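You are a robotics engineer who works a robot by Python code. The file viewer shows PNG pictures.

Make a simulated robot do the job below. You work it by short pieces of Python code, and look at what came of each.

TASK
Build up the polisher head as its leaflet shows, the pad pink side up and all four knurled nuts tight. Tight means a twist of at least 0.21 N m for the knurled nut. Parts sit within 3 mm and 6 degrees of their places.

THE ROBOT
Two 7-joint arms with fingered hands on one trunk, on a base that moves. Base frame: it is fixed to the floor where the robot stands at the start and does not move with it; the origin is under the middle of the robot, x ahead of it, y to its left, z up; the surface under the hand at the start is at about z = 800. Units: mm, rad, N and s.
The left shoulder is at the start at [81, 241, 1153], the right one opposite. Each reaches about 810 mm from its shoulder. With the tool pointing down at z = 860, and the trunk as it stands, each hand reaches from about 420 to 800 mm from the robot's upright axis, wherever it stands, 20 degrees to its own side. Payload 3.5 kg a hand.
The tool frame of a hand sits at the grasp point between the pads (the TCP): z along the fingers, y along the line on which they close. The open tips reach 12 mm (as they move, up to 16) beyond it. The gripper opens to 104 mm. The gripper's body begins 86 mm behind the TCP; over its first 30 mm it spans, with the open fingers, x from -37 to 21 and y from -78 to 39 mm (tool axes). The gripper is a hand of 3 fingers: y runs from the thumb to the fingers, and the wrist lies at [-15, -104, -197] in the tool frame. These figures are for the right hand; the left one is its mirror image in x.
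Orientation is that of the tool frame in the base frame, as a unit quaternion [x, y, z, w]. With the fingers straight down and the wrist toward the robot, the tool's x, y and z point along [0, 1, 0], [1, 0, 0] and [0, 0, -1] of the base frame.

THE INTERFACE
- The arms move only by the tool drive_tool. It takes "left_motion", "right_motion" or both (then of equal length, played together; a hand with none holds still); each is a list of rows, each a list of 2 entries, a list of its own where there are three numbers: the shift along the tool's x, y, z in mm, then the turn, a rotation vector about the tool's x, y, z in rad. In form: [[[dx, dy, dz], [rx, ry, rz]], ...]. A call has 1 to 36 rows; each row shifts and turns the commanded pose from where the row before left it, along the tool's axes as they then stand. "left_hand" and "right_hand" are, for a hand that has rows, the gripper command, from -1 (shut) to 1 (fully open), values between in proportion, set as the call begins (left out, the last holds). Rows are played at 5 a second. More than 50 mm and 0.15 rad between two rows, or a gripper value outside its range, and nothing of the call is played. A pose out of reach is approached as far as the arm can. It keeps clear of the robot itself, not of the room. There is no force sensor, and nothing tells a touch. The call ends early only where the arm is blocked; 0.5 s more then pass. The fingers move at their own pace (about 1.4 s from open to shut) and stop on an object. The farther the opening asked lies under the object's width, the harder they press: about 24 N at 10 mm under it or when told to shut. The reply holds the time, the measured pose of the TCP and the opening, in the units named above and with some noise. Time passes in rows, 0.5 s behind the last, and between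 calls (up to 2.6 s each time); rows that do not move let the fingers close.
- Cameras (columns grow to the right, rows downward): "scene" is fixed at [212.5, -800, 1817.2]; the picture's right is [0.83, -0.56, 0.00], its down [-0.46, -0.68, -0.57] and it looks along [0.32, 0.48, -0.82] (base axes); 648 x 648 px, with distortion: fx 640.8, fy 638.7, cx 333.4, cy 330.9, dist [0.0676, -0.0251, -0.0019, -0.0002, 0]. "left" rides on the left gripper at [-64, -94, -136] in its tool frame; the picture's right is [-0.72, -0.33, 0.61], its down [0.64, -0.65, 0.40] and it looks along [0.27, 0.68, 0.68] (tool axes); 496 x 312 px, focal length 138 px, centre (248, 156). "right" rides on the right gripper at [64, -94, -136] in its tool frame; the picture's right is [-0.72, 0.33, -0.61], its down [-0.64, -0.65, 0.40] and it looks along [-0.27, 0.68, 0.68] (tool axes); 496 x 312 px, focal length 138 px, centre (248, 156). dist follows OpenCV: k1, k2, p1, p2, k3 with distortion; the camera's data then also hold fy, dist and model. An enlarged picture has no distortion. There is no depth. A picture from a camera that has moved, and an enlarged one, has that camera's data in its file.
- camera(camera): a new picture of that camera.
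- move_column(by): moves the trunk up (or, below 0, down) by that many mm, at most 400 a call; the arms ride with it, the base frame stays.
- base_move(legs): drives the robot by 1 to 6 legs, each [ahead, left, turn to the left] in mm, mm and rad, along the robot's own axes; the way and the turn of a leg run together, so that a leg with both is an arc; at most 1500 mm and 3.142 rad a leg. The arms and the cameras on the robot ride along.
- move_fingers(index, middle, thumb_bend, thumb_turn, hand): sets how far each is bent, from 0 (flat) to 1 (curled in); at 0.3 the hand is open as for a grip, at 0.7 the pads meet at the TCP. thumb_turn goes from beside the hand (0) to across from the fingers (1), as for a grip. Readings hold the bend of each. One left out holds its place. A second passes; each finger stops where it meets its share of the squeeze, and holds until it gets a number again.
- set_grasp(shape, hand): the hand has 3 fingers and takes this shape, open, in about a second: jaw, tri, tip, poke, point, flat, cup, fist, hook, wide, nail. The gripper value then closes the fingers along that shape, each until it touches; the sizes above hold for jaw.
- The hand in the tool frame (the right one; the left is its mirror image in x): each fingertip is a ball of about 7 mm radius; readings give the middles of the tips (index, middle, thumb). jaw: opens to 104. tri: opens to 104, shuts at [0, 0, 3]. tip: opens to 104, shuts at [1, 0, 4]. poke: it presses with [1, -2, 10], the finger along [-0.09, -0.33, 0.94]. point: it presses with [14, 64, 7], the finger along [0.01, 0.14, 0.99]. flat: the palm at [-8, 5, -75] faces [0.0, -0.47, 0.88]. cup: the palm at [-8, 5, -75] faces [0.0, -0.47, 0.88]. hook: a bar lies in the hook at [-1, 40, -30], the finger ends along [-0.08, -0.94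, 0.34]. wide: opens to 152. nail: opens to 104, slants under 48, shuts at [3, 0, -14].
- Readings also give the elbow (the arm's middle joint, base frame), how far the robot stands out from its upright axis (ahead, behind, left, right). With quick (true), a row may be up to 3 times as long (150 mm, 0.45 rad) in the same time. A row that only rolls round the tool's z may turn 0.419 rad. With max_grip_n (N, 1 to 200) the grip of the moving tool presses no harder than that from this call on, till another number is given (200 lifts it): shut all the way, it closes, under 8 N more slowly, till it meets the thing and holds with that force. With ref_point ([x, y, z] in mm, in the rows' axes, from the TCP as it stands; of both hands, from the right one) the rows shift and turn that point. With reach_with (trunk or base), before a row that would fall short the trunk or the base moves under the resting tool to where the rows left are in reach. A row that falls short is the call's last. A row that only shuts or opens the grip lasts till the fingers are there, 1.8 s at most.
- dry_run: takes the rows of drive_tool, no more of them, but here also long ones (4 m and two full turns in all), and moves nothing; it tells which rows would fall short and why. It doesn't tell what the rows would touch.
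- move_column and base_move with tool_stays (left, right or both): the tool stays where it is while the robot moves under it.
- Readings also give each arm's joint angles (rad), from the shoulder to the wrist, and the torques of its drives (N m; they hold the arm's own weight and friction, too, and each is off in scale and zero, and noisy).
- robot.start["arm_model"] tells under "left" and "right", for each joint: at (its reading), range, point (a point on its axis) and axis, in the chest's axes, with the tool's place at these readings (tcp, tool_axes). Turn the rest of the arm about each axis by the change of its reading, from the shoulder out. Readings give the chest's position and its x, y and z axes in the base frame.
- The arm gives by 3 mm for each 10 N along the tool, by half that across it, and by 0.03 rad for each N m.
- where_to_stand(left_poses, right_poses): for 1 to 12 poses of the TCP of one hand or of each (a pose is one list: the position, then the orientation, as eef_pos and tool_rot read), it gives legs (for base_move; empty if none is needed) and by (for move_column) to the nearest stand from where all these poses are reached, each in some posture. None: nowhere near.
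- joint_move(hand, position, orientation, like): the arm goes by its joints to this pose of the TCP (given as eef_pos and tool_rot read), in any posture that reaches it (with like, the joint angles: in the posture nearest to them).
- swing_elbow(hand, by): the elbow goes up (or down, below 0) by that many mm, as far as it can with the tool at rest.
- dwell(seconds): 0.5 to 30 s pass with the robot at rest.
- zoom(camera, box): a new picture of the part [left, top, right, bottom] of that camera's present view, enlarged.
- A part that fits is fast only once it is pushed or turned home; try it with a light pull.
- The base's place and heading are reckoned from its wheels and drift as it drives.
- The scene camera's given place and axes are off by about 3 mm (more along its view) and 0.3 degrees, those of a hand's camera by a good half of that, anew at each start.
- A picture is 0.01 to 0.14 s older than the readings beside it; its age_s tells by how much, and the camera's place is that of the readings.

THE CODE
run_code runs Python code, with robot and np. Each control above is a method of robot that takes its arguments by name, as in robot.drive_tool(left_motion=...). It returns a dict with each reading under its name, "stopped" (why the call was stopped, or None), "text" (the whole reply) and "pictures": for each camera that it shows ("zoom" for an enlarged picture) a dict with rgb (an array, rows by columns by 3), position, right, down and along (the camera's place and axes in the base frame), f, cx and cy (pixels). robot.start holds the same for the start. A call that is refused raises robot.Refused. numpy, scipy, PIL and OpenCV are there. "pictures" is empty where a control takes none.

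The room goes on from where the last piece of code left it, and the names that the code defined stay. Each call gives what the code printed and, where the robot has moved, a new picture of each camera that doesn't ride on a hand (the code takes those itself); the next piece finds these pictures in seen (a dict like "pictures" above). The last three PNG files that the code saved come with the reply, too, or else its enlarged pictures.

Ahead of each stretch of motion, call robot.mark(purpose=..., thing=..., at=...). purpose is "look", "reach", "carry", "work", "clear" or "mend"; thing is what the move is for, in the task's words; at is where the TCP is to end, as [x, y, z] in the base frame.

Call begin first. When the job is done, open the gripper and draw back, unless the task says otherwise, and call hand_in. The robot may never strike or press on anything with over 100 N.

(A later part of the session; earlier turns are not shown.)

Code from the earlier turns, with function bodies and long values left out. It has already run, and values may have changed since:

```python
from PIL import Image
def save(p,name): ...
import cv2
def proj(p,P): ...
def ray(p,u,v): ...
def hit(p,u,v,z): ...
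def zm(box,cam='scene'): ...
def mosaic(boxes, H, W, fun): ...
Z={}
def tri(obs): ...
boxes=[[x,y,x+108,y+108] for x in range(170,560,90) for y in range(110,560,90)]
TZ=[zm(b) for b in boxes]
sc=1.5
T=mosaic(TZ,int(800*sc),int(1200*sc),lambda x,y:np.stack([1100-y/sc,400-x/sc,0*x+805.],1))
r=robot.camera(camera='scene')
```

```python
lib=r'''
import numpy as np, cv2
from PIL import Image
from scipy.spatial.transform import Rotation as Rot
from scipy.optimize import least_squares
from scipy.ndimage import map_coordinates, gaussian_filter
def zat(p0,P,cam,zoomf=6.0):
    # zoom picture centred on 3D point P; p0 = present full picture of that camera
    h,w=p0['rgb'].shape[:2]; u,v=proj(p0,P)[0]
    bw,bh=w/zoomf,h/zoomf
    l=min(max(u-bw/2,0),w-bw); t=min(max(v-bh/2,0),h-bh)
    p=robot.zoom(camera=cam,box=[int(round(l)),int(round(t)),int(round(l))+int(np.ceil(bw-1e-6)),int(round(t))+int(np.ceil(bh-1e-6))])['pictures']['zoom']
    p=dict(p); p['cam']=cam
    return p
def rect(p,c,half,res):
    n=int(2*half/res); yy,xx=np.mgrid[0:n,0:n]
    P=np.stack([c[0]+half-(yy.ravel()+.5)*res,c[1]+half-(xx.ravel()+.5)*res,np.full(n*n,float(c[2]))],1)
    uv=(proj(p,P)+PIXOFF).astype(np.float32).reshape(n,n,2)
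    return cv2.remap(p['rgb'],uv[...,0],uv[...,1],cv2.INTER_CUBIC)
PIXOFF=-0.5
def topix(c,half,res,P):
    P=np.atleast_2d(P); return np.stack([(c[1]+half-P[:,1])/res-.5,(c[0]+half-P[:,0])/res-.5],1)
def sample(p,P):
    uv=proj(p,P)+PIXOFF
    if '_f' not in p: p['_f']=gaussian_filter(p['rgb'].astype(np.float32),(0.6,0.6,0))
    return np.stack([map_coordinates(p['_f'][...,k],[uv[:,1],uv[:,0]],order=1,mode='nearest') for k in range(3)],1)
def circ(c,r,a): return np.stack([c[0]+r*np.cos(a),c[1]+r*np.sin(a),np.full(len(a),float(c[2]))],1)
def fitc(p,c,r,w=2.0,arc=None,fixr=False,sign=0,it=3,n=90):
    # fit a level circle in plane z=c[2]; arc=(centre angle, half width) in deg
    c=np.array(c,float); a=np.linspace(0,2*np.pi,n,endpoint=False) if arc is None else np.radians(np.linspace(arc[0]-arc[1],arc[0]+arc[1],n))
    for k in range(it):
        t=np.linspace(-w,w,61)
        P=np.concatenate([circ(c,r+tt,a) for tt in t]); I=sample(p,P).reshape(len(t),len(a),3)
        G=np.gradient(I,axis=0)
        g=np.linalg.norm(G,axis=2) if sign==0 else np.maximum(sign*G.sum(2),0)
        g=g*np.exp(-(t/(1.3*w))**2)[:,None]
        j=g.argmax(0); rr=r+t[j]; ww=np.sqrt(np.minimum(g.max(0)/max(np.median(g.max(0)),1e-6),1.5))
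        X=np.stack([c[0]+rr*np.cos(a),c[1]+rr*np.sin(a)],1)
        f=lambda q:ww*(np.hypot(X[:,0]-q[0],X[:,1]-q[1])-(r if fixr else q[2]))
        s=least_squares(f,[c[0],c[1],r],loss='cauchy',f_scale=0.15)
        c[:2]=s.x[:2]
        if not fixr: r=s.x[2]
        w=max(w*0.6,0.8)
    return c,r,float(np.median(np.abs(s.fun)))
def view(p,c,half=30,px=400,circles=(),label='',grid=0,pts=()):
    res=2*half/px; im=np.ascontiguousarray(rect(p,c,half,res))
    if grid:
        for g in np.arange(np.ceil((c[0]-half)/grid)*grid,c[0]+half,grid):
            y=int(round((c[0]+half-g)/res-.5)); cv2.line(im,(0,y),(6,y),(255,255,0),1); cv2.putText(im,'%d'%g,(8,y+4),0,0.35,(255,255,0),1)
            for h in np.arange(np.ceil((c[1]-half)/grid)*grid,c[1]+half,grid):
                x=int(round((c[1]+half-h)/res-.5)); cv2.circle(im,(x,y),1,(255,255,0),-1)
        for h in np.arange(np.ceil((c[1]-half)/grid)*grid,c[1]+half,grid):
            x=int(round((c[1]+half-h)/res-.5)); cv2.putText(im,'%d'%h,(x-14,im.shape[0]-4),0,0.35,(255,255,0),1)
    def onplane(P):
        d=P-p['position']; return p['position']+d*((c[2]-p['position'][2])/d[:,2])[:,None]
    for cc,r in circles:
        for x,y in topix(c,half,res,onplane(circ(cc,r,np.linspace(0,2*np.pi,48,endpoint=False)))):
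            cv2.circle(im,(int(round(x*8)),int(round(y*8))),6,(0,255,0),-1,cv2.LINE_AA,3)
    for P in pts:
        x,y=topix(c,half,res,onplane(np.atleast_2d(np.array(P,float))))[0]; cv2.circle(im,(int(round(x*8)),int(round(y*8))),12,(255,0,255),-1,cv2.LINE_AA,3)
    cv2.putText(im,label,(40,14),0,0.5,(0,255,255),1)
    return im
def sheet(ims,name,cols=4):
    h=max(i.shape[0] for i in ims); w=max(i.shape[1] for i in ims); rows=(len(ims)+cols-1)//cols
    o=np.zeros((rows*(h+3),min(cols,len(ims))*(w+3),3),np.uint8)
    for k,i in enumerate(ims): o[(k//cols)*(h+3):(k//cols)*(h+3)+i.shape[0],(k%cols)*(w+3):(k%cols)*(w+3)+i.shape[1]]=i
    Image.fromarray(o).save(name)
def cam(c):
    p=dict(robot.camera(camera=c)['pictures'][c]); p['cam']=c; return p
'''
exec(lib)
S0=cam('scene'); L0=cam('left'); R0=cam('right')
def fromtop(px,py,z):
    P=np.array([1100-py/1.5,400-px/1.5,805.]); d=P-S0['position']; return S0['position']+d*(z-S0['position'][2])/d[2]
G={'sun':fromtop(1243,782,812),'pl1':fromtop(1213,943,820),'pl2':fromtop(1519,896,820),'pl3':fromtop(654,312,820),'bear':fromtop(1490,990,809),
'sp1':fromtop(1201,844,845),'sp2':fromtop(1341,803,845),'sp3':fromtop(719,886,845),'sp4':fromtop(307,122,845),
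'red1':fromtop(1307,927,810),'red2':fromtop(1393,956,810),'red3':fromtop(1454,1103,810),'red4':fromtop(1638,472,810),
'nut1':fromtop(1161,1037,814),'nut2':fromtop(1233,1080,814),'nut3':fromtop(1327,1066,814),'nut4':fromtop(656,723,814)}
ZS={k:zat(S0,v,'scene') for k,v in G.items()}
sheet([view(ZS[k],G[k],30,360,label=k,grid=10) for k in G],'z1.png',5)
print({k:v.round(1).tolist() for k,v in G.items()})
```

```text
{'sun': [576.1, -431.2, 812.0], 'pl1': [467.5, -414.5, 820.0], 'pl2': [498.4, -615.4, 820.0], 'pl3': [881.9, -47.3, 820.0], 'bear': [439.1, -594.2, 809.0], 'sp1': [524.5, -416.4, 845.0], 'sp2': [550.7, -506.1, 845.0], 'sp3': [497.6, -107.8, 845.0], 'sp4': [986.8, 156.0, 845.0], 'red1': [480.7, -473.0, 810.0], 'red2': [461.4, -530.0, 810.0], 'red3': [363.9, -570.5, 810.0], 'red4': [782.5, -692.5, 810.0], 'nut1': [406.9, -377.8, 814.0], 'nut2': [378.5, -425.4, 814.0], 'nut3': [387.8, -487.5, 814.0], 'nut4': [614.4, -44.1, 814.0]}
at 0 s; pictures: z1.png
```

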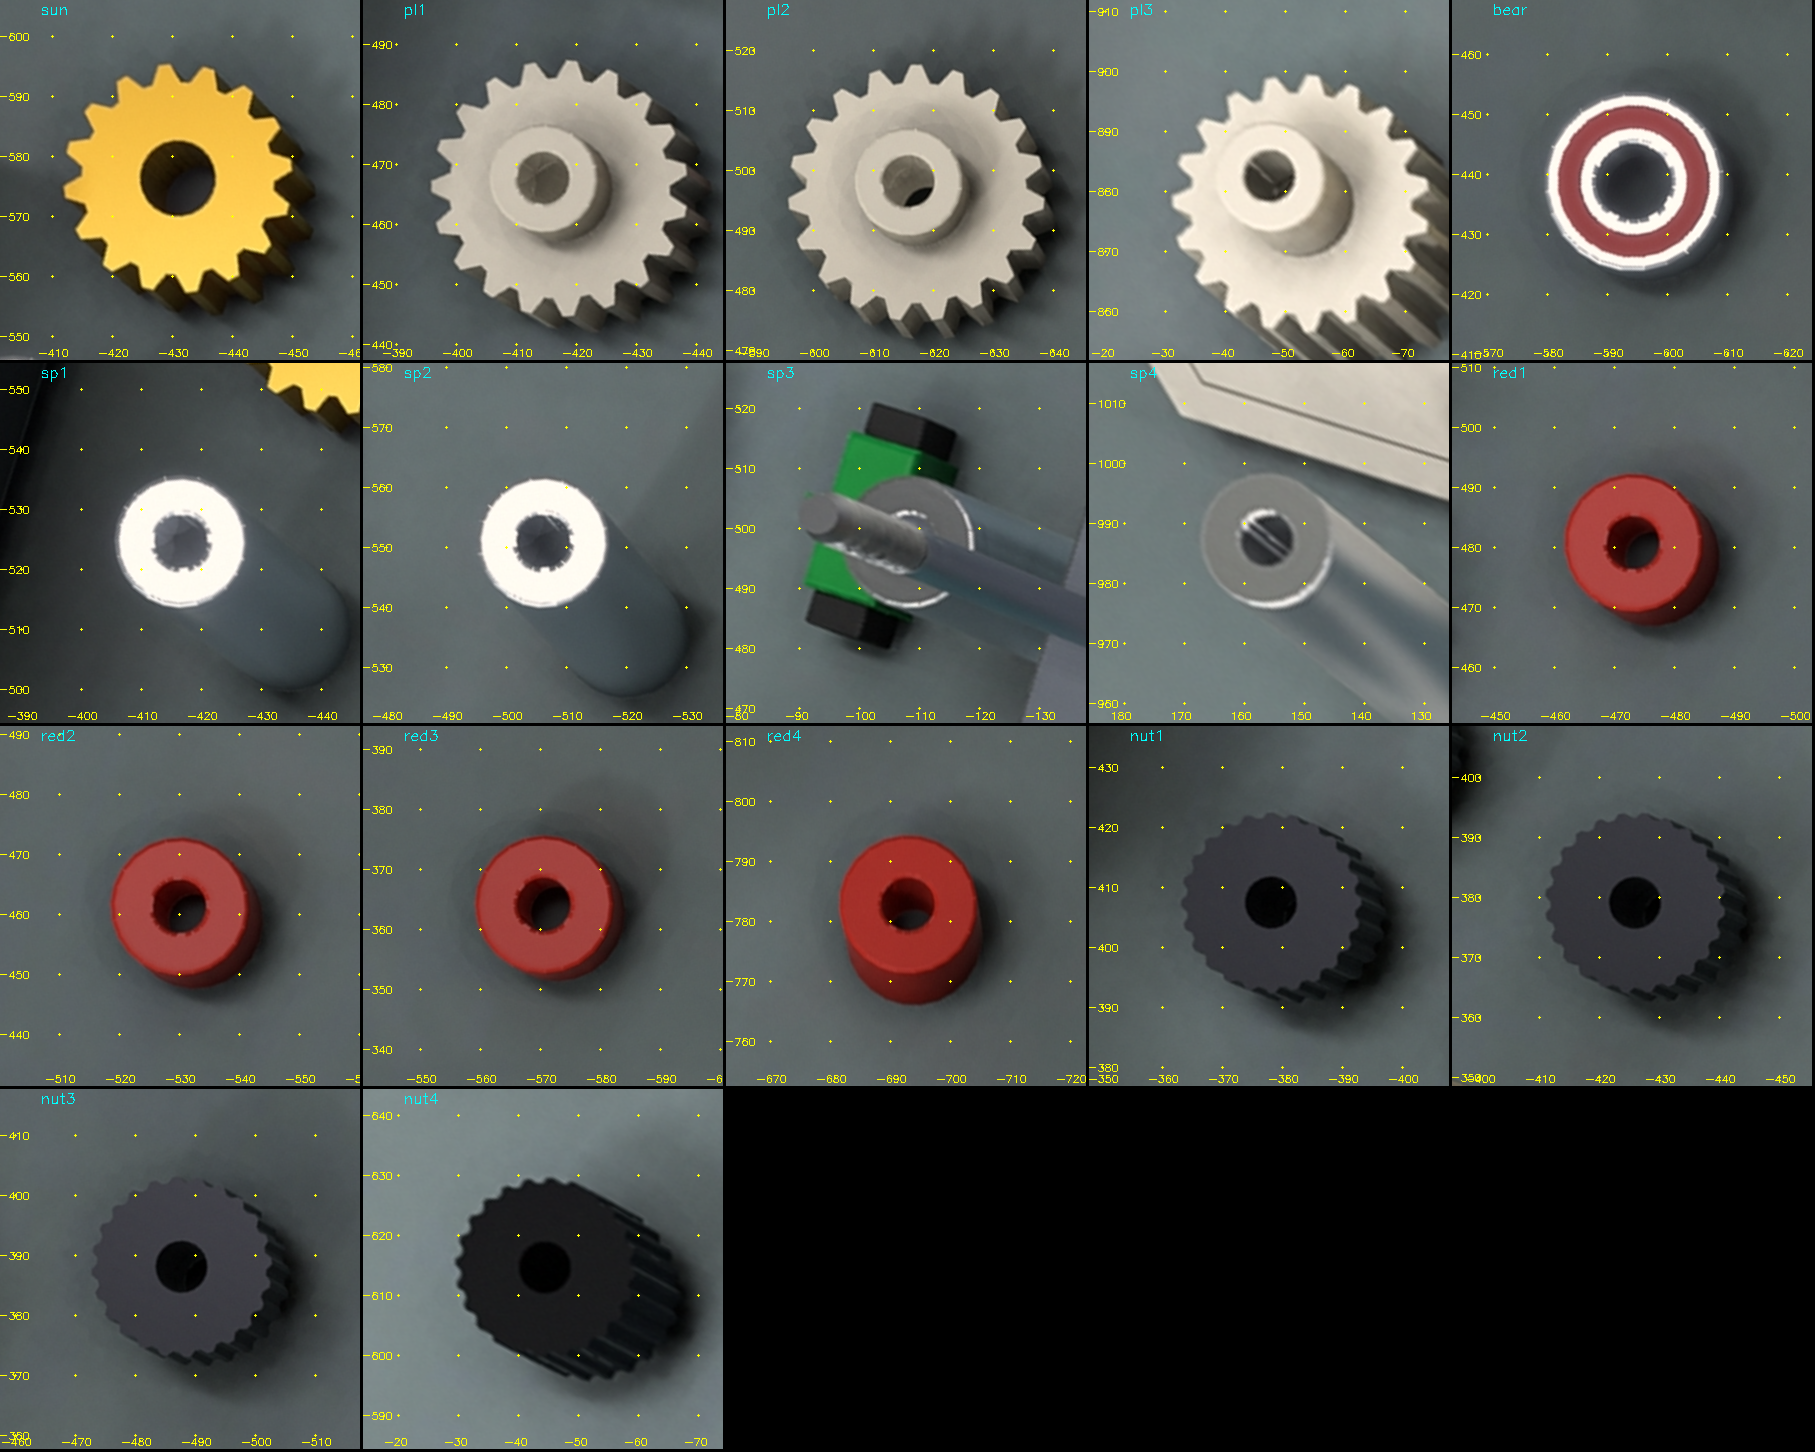

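```python
lib2=r'''
CAL={c:np.zeros(6) for c in ('scene','left','right')}
EPO={0:np.zeros(4)}; EP=0   # true = Rz(th)*(rep-pivot)+pivot+[dx,dy,dz]
PIV=np.array([520.,-266.,0])
def axes(p): return np.stack([p['right'],p['down'],p['along']],1)
def rawpose(p): return (p['pos0'],p['R0']) if 'pos0' in p else (np.array(p['position'],float),Rot.from_matrix(axes(p)).as_matrix())
def applyc(pos,R,c,e):
    pos=pos+R@c[:3]; R=R@Rot.from_rotvec(c[3:]).as_matrix()
    if e is not None:
        Q=Rot.from_rotvec([0,0,e[3]]).as_matrix(); pos=Q@(pos-PIV)+PIV+e[:3]; R=Q@R
    return pos,R
def cor(p):
    pos,R=rawpose(p); p['pos0']=pos; p['R0']=R; p.setdefault('ep',EP)
    pos,R=applyc(pos,R,CAL[p['cam']],None if p['cam']=='scene' else EPO[p['ep']])
    p['position']=pos; p['right'],p['down'],p['along']=R.T
    return p
_cam=cam; _zat=zat
def cam(c): return cor(_cam(c))
def zat(p0,P,c=None,zoomf=6.0): return cor(_zat(cor(p0),P,p0['cam'],zoomf))
OBS=[]
def addray(p,P,feat,sig=0.3):
    cor(p); d=axes(p).T@(np.array(P,float)-p['position']); dist=np.linalg.norm(d)
    OBS.append(dict(cam=p['cam'],pos=p['pos0'],R=p['R0'],d=d/dist,feat=feat,ep=p['ep'],sig=sig,key=(p['cam'],)+tuple(np.round(p['pos0'],1))))
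def addpix(p,u,v,feat,sig=1.0):
    cor(p); addray(p,p['position']+500*ray(p,u+.5,v+.5),feat,sig)
F={}
def bundle(extra=None,verbose=True,pose_sig=(0.25,0.0008)):
    cnt={}
    for o in OBS: cnt.setdefault(o['feat'],[]).append(o)
    feats=[f for f in cnt if len({o['key'] for o in cnt[f]})>1]
    obs=[o for o in OBS if o['feat'] in feats]
    eps=sorted(e for e in EPO if e!=0); keys=sorted({o['key'] for o in obs if o['cam']!='scene'})
    cams=['scene','left','right']
    def oc(o):
        pos,R=applyc(o['pos'],o['R'],CAL[o['cam']],None if o['cam']=='scene' else EPO[o['ep']]); return pos,R@o['d']
    X0=[]
    for f in feats:
        A=np.zeros((3,3)); b=np.zeros(3)
        for o in cnt[f]:
            pos,d=oc(o); M=np.eye(3)-np.outer(d,d); A+=M; b+=M@pos
        X0.append(np.linalg.solve(A,b))
    n0=18; n1=n0+4*len(eps); n2=n1+6*len(keys)
    x0=np.concatenate([CAL[c] for c in cams]+[EPO[e] for e in eps]+[np.zeros(6*len(keys))]+X0)
    ci=np.array([cams.index(o['cam']) for o in obs]); fi=np.array([feats.index(o['feat']) for o in obs])
    ei=np.array([-1 if (o['cam']=='scene' or o['ep']==0) else eps.index(o['ep']) for o in obs])
    ki=np.array([-1 if o['cam']=='scene' else keys.index(o['key']) for o in obs])
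    P0=np.array([o['pos'] for o in obs]); R0_=np.array([o['R'] for o in obs]); D=np.array([o['d'] for o in obs]); sg=np.array([o['sig'] for o in obs])
    pri=np.array([3,3,5]+[.0052]*3+([1.7,1.7,2.5]+[.003]*3)*2+[15,15,0.3,0.03]*len(eps)+([pose_sig[0]]*3+[pose_sig[1]]*3)*len(keys))
    def rs(x):
        c=x[:18].reshape(3,6)[ci]+np.vstack([x[n1:n2].reshape(-1,6),np.zeros(6)])[ki]
        e=np.vstack([x[n0:n1].reshape(-1,4),np.zeros(4)])[ei]; X=x[n2:].reshape(-1,3)
        pos=P0+np.einsum('nij,nj->ni',R0_,c[:,:3]); d=np.einsum('nij,nj->ni',R0_,Rot.from_rotvec(c[:,3:]).apply(D))
        Q=Rot.from_rotvec(e[:,3:4]*np.array([0,0,1.])); pos=Q.apply(pos-PIV)+PIV+e[:,:3]; d=Q.apply(d)
        return np.cross(X[fi]-pos,d),X
    def fun(x):
        r,X=rs(x); r=r/sg[:,None]; nr=np.linalg.norm(r,axis=1,keepdims=True); r=r/np.sqrt(np.maximum(nr/2.0,1))
        out=[r.ravel(),x[:n2]/pri]
        if extra: out.append(np.array(extra(dict(zip(feats,X)),dict(zip(cams,x[:18].reshape(3,6))))))
        return np.concatenate(out)
    s=least_squares(fun,x0,x_scale='jac'); x=s.x
    for k,c in enumerate(cams): CAL[c]=x[6*k:6*k+6].copy()
    for k,e in enumerate(eps): EPO[e]=x[n0+4*k:n0+4*k+4].copy()
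    r,X=rs(x); F.update(dict(zip(feats,X.copy()))); rn=np.linalg.norm(r,axis=1)
    sd=np.sqrt(np.diag(np.linalg.pinv(s.jac.T@s.jac)))
    if verbose:
        for k,c in enumerate(cams): print(c,CAL[c][:3].round(1),np.degrees(CAL[c][3:]).round(2),'sd',sd[6*k:6*k+3].round(1),np.degrees(sd[6*k+3:6*k+6]).round(2))
        for e in eps: print('epoch',e,EPO[e].round(4))
        print('rms',np.sqrt((rn**2).mean()).round(2),'worst',[(obs[i]['feat'],obs[i]['cam'],round(rn[i],2)) for i in np.argsort(-rn/sg)[:6]],'feat sd',sd[n2:].reshape(-1,3).mean(0).round(2))
    return dict(zip(keys,x[n1:n2].reshape(-1,6)))
'''
exec(lib2)
for k,c in (('b1','scene'),('b2','scene'),('b3','scene'),('r1','right'),('r2','right'),('l1','left')): Z[k]=dict(Z[k]); Z[k]['cam']=c
for f,o in {'shaft':[('b1',430,430),('r1',283,130),('l1',249,157)],'FL':[('b1',616,66),('r1',317,29),('l1',115,117)],'FR':[('b2',488,264),('r1',406,150),('l1',304,35)],
 'NL':[('b1',82,190),('r1',127,33),('l1',204,248)],'NR':[('r1',263,206),('l1',490,171)],'cNL':[('b1',35,308),('r1',90,84),('l1',191,288)],'cFR':[('b2',560,451),('r1',398,189),('l1',290,63)],
 'sun':[('b3',476,159),('r2',287,42),('l1',338,68)],'pl1':[('b3',132,296),('r2',226,99),('l1',463,129)],'sp1':[('b3',304,160),('r2',268,54),('l1',399,80)],'red1':[('b3',288,449),('r2',274,123)]}.items():
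    for k,u,v in o: addpix(Z[k],u,v,f,1.5)
bundle(); print({k:v.round(1).tolist() for k,v in F.items()})
for p in (S0,L0,R0): cor(p)
H={'sun':812,'pl':820,'be':809,'sp':848,'re':810,'nu':814}
for k in G:
    d=G[k]-ZS[k]['position'] if 'pos0' not in ZS[k] else None
    uv=proj(ZS[k],G[k])[0]; cor(ZS[k]); G[k]=hit(ZS[k],uv[0],uv[1],G[k][2])
def vis(p,P,m=4):
    u,v=proj(p,P)[0]; h,w=p['rgb'].shape[:2]
    return (np.array(P)-p['position'])@p['along']>0 and m<u<w-m and m<v<h-m
ZL={k:zat(L0,v) for k,v in G.items() if vis(L0,v)}; ZR={k:zat(R0,v) for k,v in G.items() if vis(R0,v)}
sheet([view(ZL[k],G[k],30,300,label='L '+k,grid=10) for k in ZL]+[view(ZR[k],G[k],30,300,label='R '+k,grid=10) for k in ZR],'z1.png',6)
```

```text
scene [-1.5  1.5 -0.1] [-0.25 -0.29 -0.03] sd [2.7 2.7 4.5] [0.16 0.16 0.22]
left [-0.1  0.3  0.3] [-0.02  0.    0.01] sd [1.6 1.5 2.1] [0.16 0.16 0.15]
right [ 0.6 -0.4  0.6] [0.03 0.05 0.04] sd [1.5 1.6 2.1] [0.16 0.16 0.16]
rms 0.58 worst [('FR', 'scene', np.float64(1.13)), ('FR', 'right', np.float64(1.09)), ('FL', 'right', np.float64(1.01)), ('FL', 'scene', np.float64(0.98)), ('cFR', 'right', np.float64(0.95)), ('cFR', 'scene', np.float64(0.94))] feat sd [2.6  2.09 4.22]
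{'shaft': [515.8, -267.3, 897.5], 'FL': [615.8, -215.0, 939.8], 'FR': [567.6, -367.2, 941.3], 'NL': [463.5, -165.2, 938.8], 'NR': [415.8, -319.4, 943.4], 'cNL': [450.6, -142.8, 864.1], 'cFR': [583.0, -389.6, 860.7], 'sun': [566.5, -432.9, 812.2], 'pl1': [458.8, -416.0, 817.8], 'sp1': [514.6, -419.4, 847.1], 'red1': [471.1, -475.3, 811.6]}
at 0 s; pictures: z1.png
```

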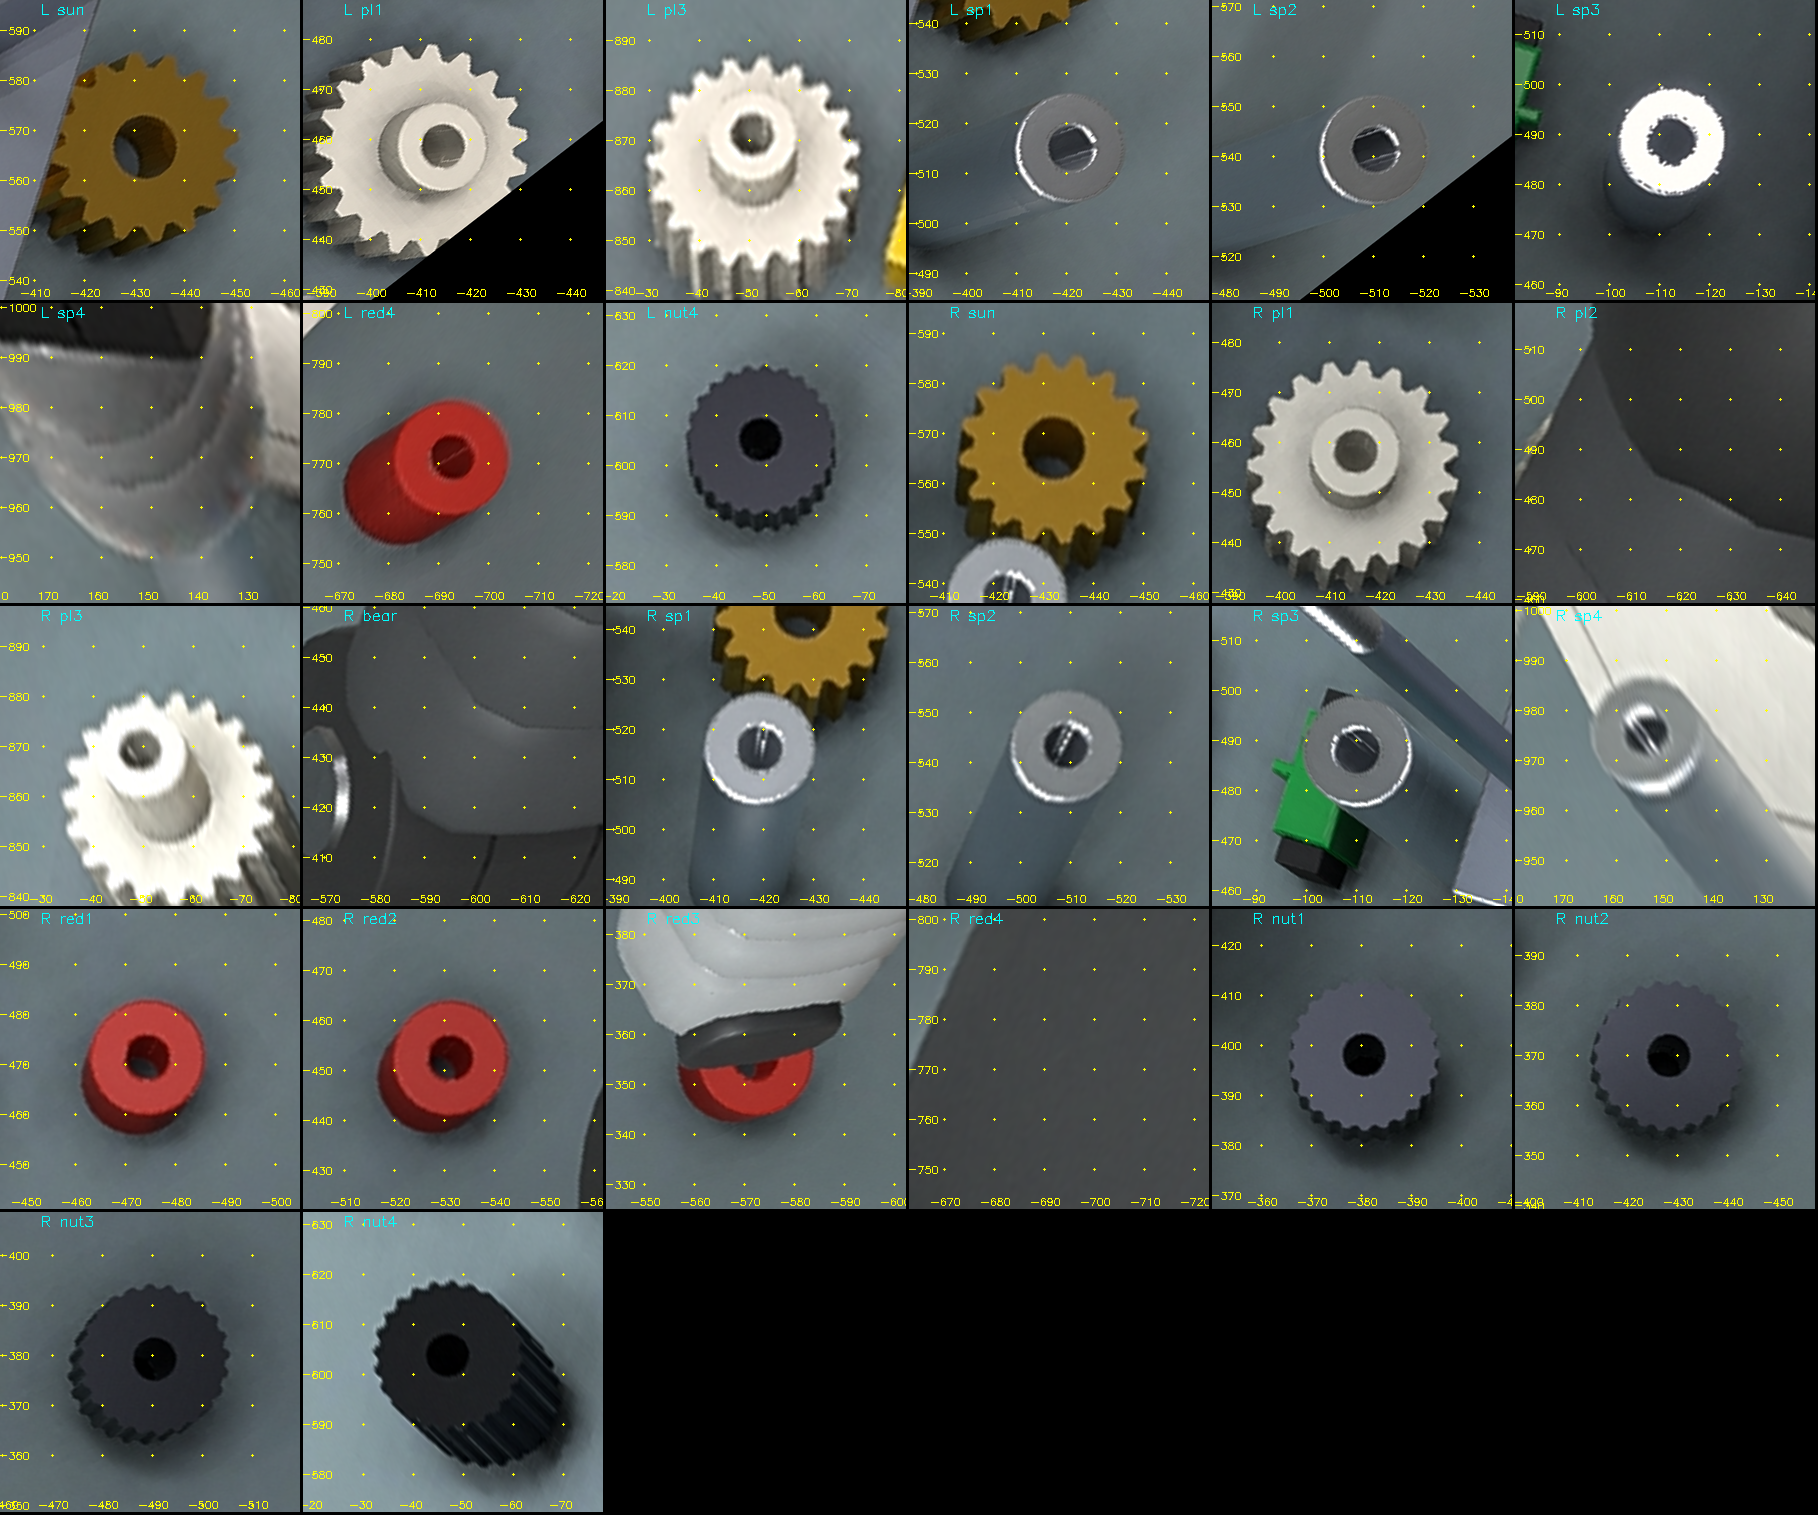

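```python
RAD={'su':6.3,'pl':4.3,'be':14.3,'sp':10.7,'re':4.5,'nu':4.3}
OBS.clear(); ims=[]
use={'S':(ZS,list(G)),'L':(ZL,['sun','pl1','pl3','sp1','sp2','sp3','red4','nut4']),'R':(ZR,['sun','pl1','pl3','sp1','sp2','sp3','sp4','red1','red2','nut1','nut2','nut3','nut4'])}
for t,(ZZ,ks) in use.items():
    for k in ks:
        p=ZZ[k]; c0=G[k].copy()
        if t=='L' and k=='pl3': c0+= [1,1,0]
        c,r,e=fitc(p,c0,RAD[k[:2]],w=2.5 if t!='S' else 1.5,fixr=True)
        c,r,e=fitc(p,c,RAD[k[:2]],w=1.0)
        addray(p,c,k,0.3); ims.append(view(p,c,16,200,circles=[(c,r)],label='%s %s %.2f'%(t,k,r)))
# top plate holes
tph={'hFL':fromtop(993,363,805),'hFR':fromtop(1223,436,805),'hNL':fromtop(922,593,805),'hNR':fromtop(1151,665,805)}
for k in tph:
    tph[k]=tph[k]+[-10.5,-3,0]
    for t,p0 in (('S',S0),('L',L0),('R',R0)):
        p=zat(p0,tph[k]); ims.append(view(p,tph[k],16,200,label=t+k,grid=5)); Z[t+k]=p
sheet(ims,'z1.png',9)
bundle(); print({k:v.round(1).tolist() for k,v in F.items()})
```

```text
scene [-2.4  1.3 -0.5] [-0.22 -0.21  0.06] sd [2.3 2.1 3.9] [0.12 0.13 0.12]
left [-0.2  0.7 -0.3] [-0.08 -0.01 -0.12] sd [1.6 1.4 1.7] [0.13 0.14 0.11]
right [ 1.  -0.6  1.9] [-0.04  0.01  0.15] sd [1.4 1.4 1.8] [0.12 0.13 0.12]
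rms 0.07 worst [('pl3', 'scene', np.float64(0.18)), ('pl3', 'right', np.float64(0.17)), ('sp3', 'scene', np.float64(0.14)), ('nut4', 'scene', np.float64(0.13)), ('nut4', 'left', np.float64(0.11)), ('sp1', 'right', np.float64(0.1))] feat sd [2.45 2.06 3.41]
{'shaft': [515.8, -267.3, 897.5], 'FL': [615.8, -215.0, 939.8], 'FR': [567.6, -367.2, 941.3], 'NL': [463.5, -165.2, 938.8], 'NR': [415.8, -319.4, 943.4], 'cNL': [450.6, -142.8, 864.1], 'cFR': [583.0, -389.6, 860.7], 'sun': [567.0, -432.5, 812.0], 'pl1': [459.1, -415.7, 819.2], 'sp1': [514.6, -419.2, 847.8], 'red1': [471.8, -474.5, 809.9], 'pl3': [871.7, -49.8, 818.5], 'sp2': [540.9, -508.3, 847.8], 'sp3': [487.6, -112.5, 847.4], 'sp4': [972.6, 149.2, 846.5], 'red2': [452.5, -531.2, 810.1], 'red4': [772.9, -693.5, 809.8], 'nut1': [398.2, -380.7, 816.2], 'nut2': [370.1, -428.1, 816.1], 'nut3': [379.2, -489.8, 816.1], 'nut4': [604.0, -48.7, 815.4]}
at 0 s; pictures: z1.png
```

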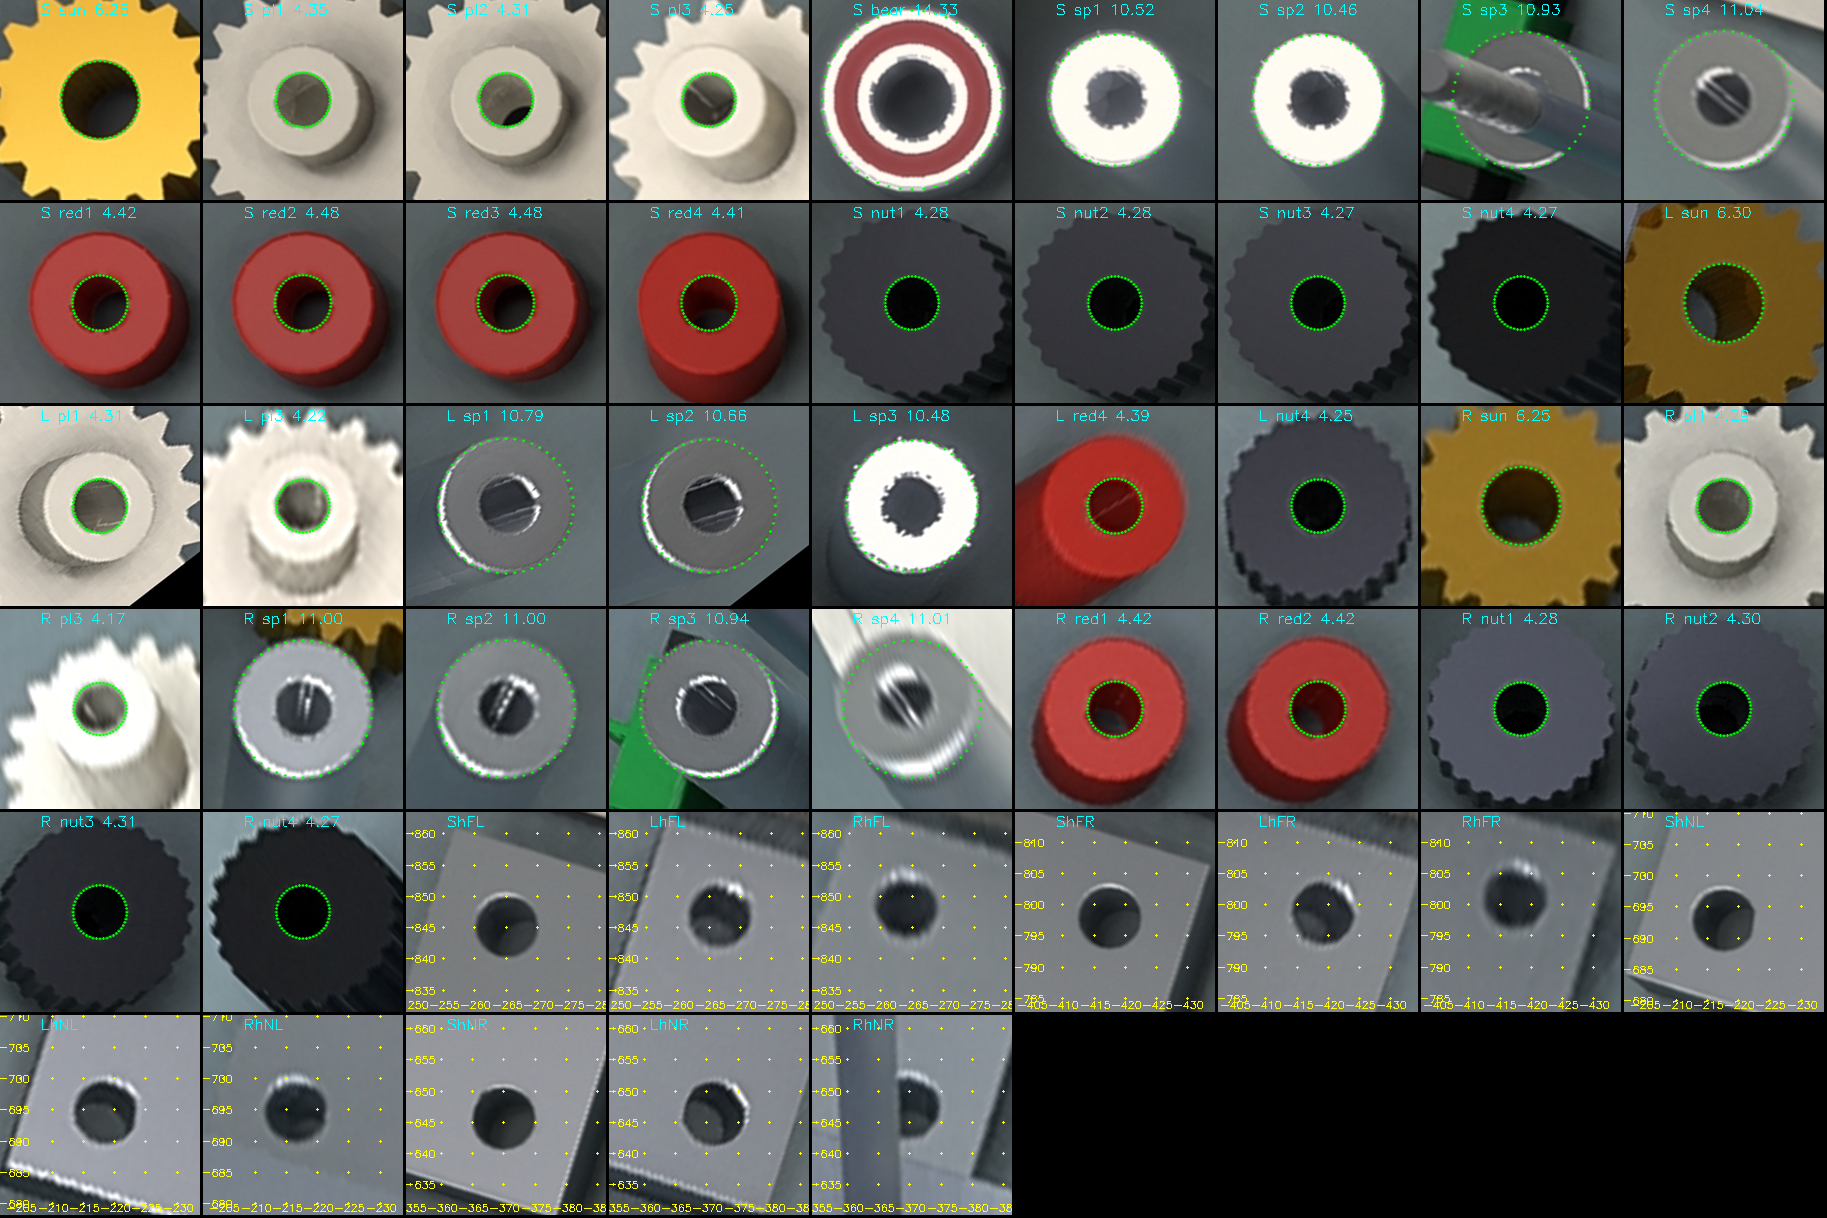

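```python
def level(X,C):
    out=[]
    for grp in (['pl1','pl2','pl3'],['sp1','sp2','sp3','sp4'],['red1','red2','red3','red4'],['nut1','nut2','nut3','nut4'],['hFL','hFR','hNL','hNR'],['FL','FR','NL','NR'],['pinA','pinB','pinC']):
        zs=[X[k][2] for k in grp if k in X]
        out+=[(z-np.mean(zs))/0.15 for z in zs]
    return out
bundle(level); print({k:v.round(1).tolist() for k,v in F.items() if k in G})
for p in (S0,L0,R0): cor(p)
for k in ('b1','b2','r1','l1'): cor(Z[k])
B={'shaft':tri([(Z['b1'],430,430),(Z['r1'],283,130),(Z['l1'],249,157)])[0],
'pinA':tri([(Z['b1'],336,381),(Z['r1'],239,115),(Z['l1'],218,193)])[0],
'pinB':tri([(Z['b1'],560,425),(Z['r1'],314,129),(Z['l1'],220,135)])[0],
'pinC':tri([(Z['r1'],282,171),(Z['l1'],309,164)])[0],
'FL':tri([(Z['b1'],616,66),(Z['r1'],317,29),(Z['l1'],115,117)])[0],'FR':tri([(Z['b2'],488,264),(Z['r1'],406,150),(Z['l1'],304,35)])[0],
'NL':tri([(Z['b1'],82,190),(Z['r1'],127,33),(Z['l1'],204,248)])[0],'NR':tri([(Z['r1'],263,206),(Z['l1'],490,171)])[0]}
print(B)
ims=[]
for t,p0 in (('S',S0),('L',L0),('R',R0)):
    for k in B:
        p=zat(p0,B[k]-[0,0,10]); Z[t+k]=p; ims.append(view(p,B[k],14,230,label=t+k,grid=5))
sheet(ims,'z1.png',8)
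```

```text
scene [-2.1  1.5 -0.4] [-0.19 -0.23  0.06] sd [2.2 2.  3.7] [0.09 0.12 0.11]
left [-0.1  0.7 -0.3] [-0.06 -0.04 -0.11] sd [1.5 1.4 1.7] [0.11 0.11 0.1 ]
right [ 1.1 -0.7  1.8] [-0.01  0.    0.19] sd [1.3 1.3 1.7] [0.1  0.12 0.09]
rms 0.08 worst [('pl3', 'right', np.float64(0.2)), ('pl3', 'scene', np.float64(0.19)), ('nut4', 'scene', np.float64(0.14)), ('nut4', 'left', np.float64(0.12)), ('sp1', 'right', np.float64(0.12)), ('sp4', 'right', np.float64(0.11))] feat sd [2.38 1.88 3.07]
{'sun': [567.2, -432.1, 812.4], 'pl1': [459.2, -415.3, 819.5], 'sp1': [514.8, -418.9, 848.1], 'red1': [472.0, -474.1, 810.2], 'pl3': [871.5, -49.7, 819.5], 'sp2': [541.1, -507.9, 848.0], 'sp3': [487.7, -112.3, 848.0], 'sp4': [972.0, 148.7, 848.0], 'red2': [452.7, -530.8, 810.2], 'red4': [772.9, -693.1, 810.2], 'nut1': [398.5, -380.3, 816.3], 'nut2': [370.3, -427.7, 816.3], 'nut3': [379.4, -489.3, 816.3], 'nut4': [604.0, -48.6, 816.3]}
{'shaft': array([ 516.3, -267.1,  898.8]), 'pinA': array([ 507.9, -228.1,  883.2]), 'pinB': array([ 554.3, -278.3,  883.5]), 'pinC': array([ 486.4, -293.8,  886.1]), 'FL': array([ 616.7, -214.7,  940.3]), 'FR': array([ 568.1, -366.9,  942.1]), 'NL': array([ 464.1, -165.2,  940. ]), 'NR': array([ 416.2, -319.3,  944.5])}
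at 0 s; pictures: z1.png
```

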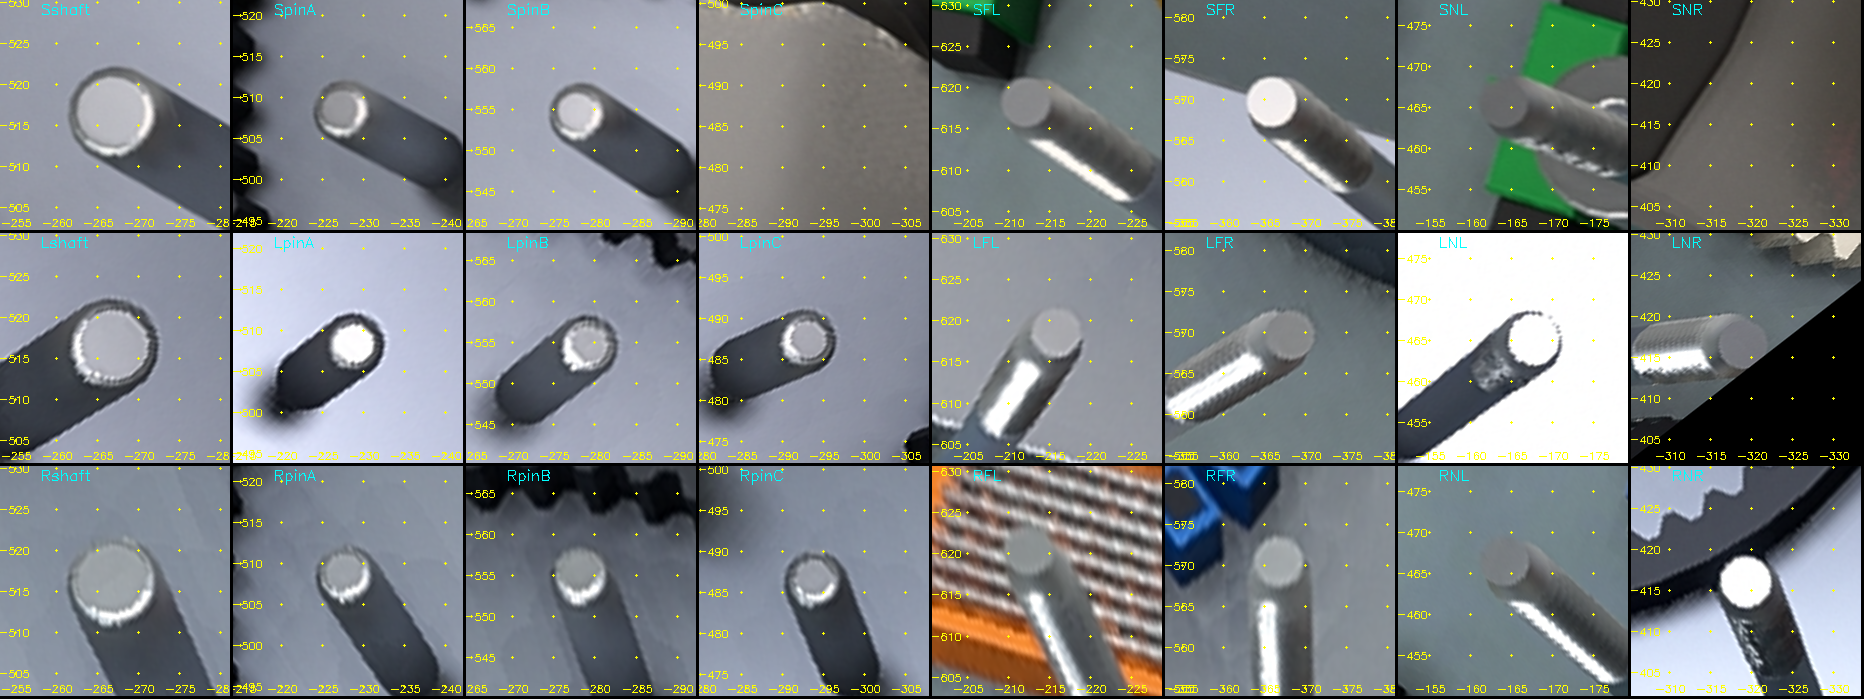

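```python
ini={'Sshaft':(516.7,-267),'SpinA':(508.9,-227.2),'SpinB':(555,-277.7),'SFL':(618.3,-212.2),'SFR':(569.6,-365.5),'SNL':(465.8,-164.2),
'Lshaft':(516.8,-267.2),'LpinA':(508.5,-228.9),'LpinB':(555.1,-279.2),'LpinC':(487.7,-293.3),'LFL':(618.8,-215.6),'LFR':(569.7,-368.1),'LNL':(465.1,-167.6),'LNR':(416.5,-318.8),
'Rshaft':(516.5,-266.7),'RpinA':(508.9,-227.6),'RpinB':(555.4,-277.7),'RpinC':(486.7,-293.6),'RFL':(620.2,-212.6),'RFR':(570.6,-366.6),'RNL':(465.5,-164.7),'RNR':(416,-319.3)}
ims=[]
for n,xy in ini.items():
    k=n[1:]; p=Z[n]; r0=4.4 if k=='shaft' else 2.4 if k[:3]=='pin' else 3.05
    c,r,e=fitc(p,[xy[0],xy[1],B[k][2]],r0,w=0.6,fixr=True,it=1)
    addray(p,c,k,0.4); ims.append(view(p,c,8,200,circles=[(c,r)],label=n))
for k in tph:
    for t in 'SLR':
        if t+k=='RhNR': continue
        p=Z[t+k]; cor(p); c,r,e=fitc(p,tph[k]+[-1.5 if t=='S' else 0,0,0],5.0,w=3,fixr=True);c,r,e=fitc(p,c,5.0,w=1)
        addray(p,c,k,0.4); ims.append(view(p,c,8,200,circles=[(c,r)],label=t+k+' %.2f'%r))
sheet(ims,'z1.png',9)
bundle(level); print({k:v.round(1).tolist() for k,v in F.items() if k not in G})
for a,b in (('FL','FR'),('FR','NR'),('NR','NL'),('NL','FL'),('hFL','hFR'),('hFR','hNR'),('hNR','hNL'),('hNL','hFL'),('shaft','pinA'),('shaft','pinB'),('shaft','pinC')):
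    d=F[b]-F[a]; print(a,b,np.hypot(*d[:2]).round(2),np.degrees(np.arctan2(d[1],d[0])).round(2))
for p in (S0,L0,R0): cor(p)
c=F['shaft'].copy(); c[2]=872
Z['Lring']=zat(L0,c,zoomf=4); Z['Rring']=zat(R0,c,zoomf=5); Z['Sring']=zat(S0,c)
sheet([view(Z[t+'ring'],c,75,620,grid=10) for t in 'SLR'],'z2.png',3)
```

```text
scene [-2.3  1.5 -0.3] [-0.19 -0.23  0.07] sd [2.1 1.9 3.6] [0.08 0.11 0.1 ]
left [-0.1  1.2 -0.2] [-0.04 -0.04 -0.12] sd [1.5 1.3 1.7] [0.1  0.11 0.1 ]
right [ 1.5 -0.8  2. ] [-0.04 -0.07  0.21] sd [1.3 1.3 1.7] [0.09 0.1  0.09]
rms 0.12 worst [('NL', 'right', np.float64(0.54)), ('NL', 'scene', np.float64(0.35)), ('pinB', 'scene', np.float64(0.3)), ('pinB', 'right', np.float64(0.27)), ('pl3', 'right', np.float64(0.16)), ('FR', 'scene', np.float64(0.21))] feat sd [2.31 1.66 2.91]
{'shaft': [516.6, -266.8, 898.6], 'FL': [616.7, -214.4, 943.6], 'FR': [568.9, -366.7, 943.6], 'NL': [464.2, -166.7, 943.6], 'NR': [416.6, -319.1, 943.6], 'cNL': [450.6, -142.8, 864.1], 'cFR': [583.0, -389.6, 860.7], 'pinA': [508.0, -228.2, 884.7], 'pinB': [554.4, -278.3, 884.7], 'pinC': [487.6, -293.4, 884.7], 'hFL': [845.6, -265.5, 806.9], 'hFR': [798.0, -417.6, 806.9], 'hNL': [693.6, -217.7, 806.9], 'hNR': [645.9, -369.9, 806.9]}
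FL FR 159.59 -107.42
FR NR 159.55 162.66
NR NL 159.71 72.65
NL FL 159.73 -17.38
hFL hFR 159.39 -107.4
hFR hNR 159.4 162.6
hNR hNL 159.58 72.59
hNL hFL 159.37 -17.47
shaft pinA 39.56 102.59
shaft pinB 39.49 -16.94
shaft pinC 39.38 -137.49
at 0 s; pictures: z1.png, z2.png
```

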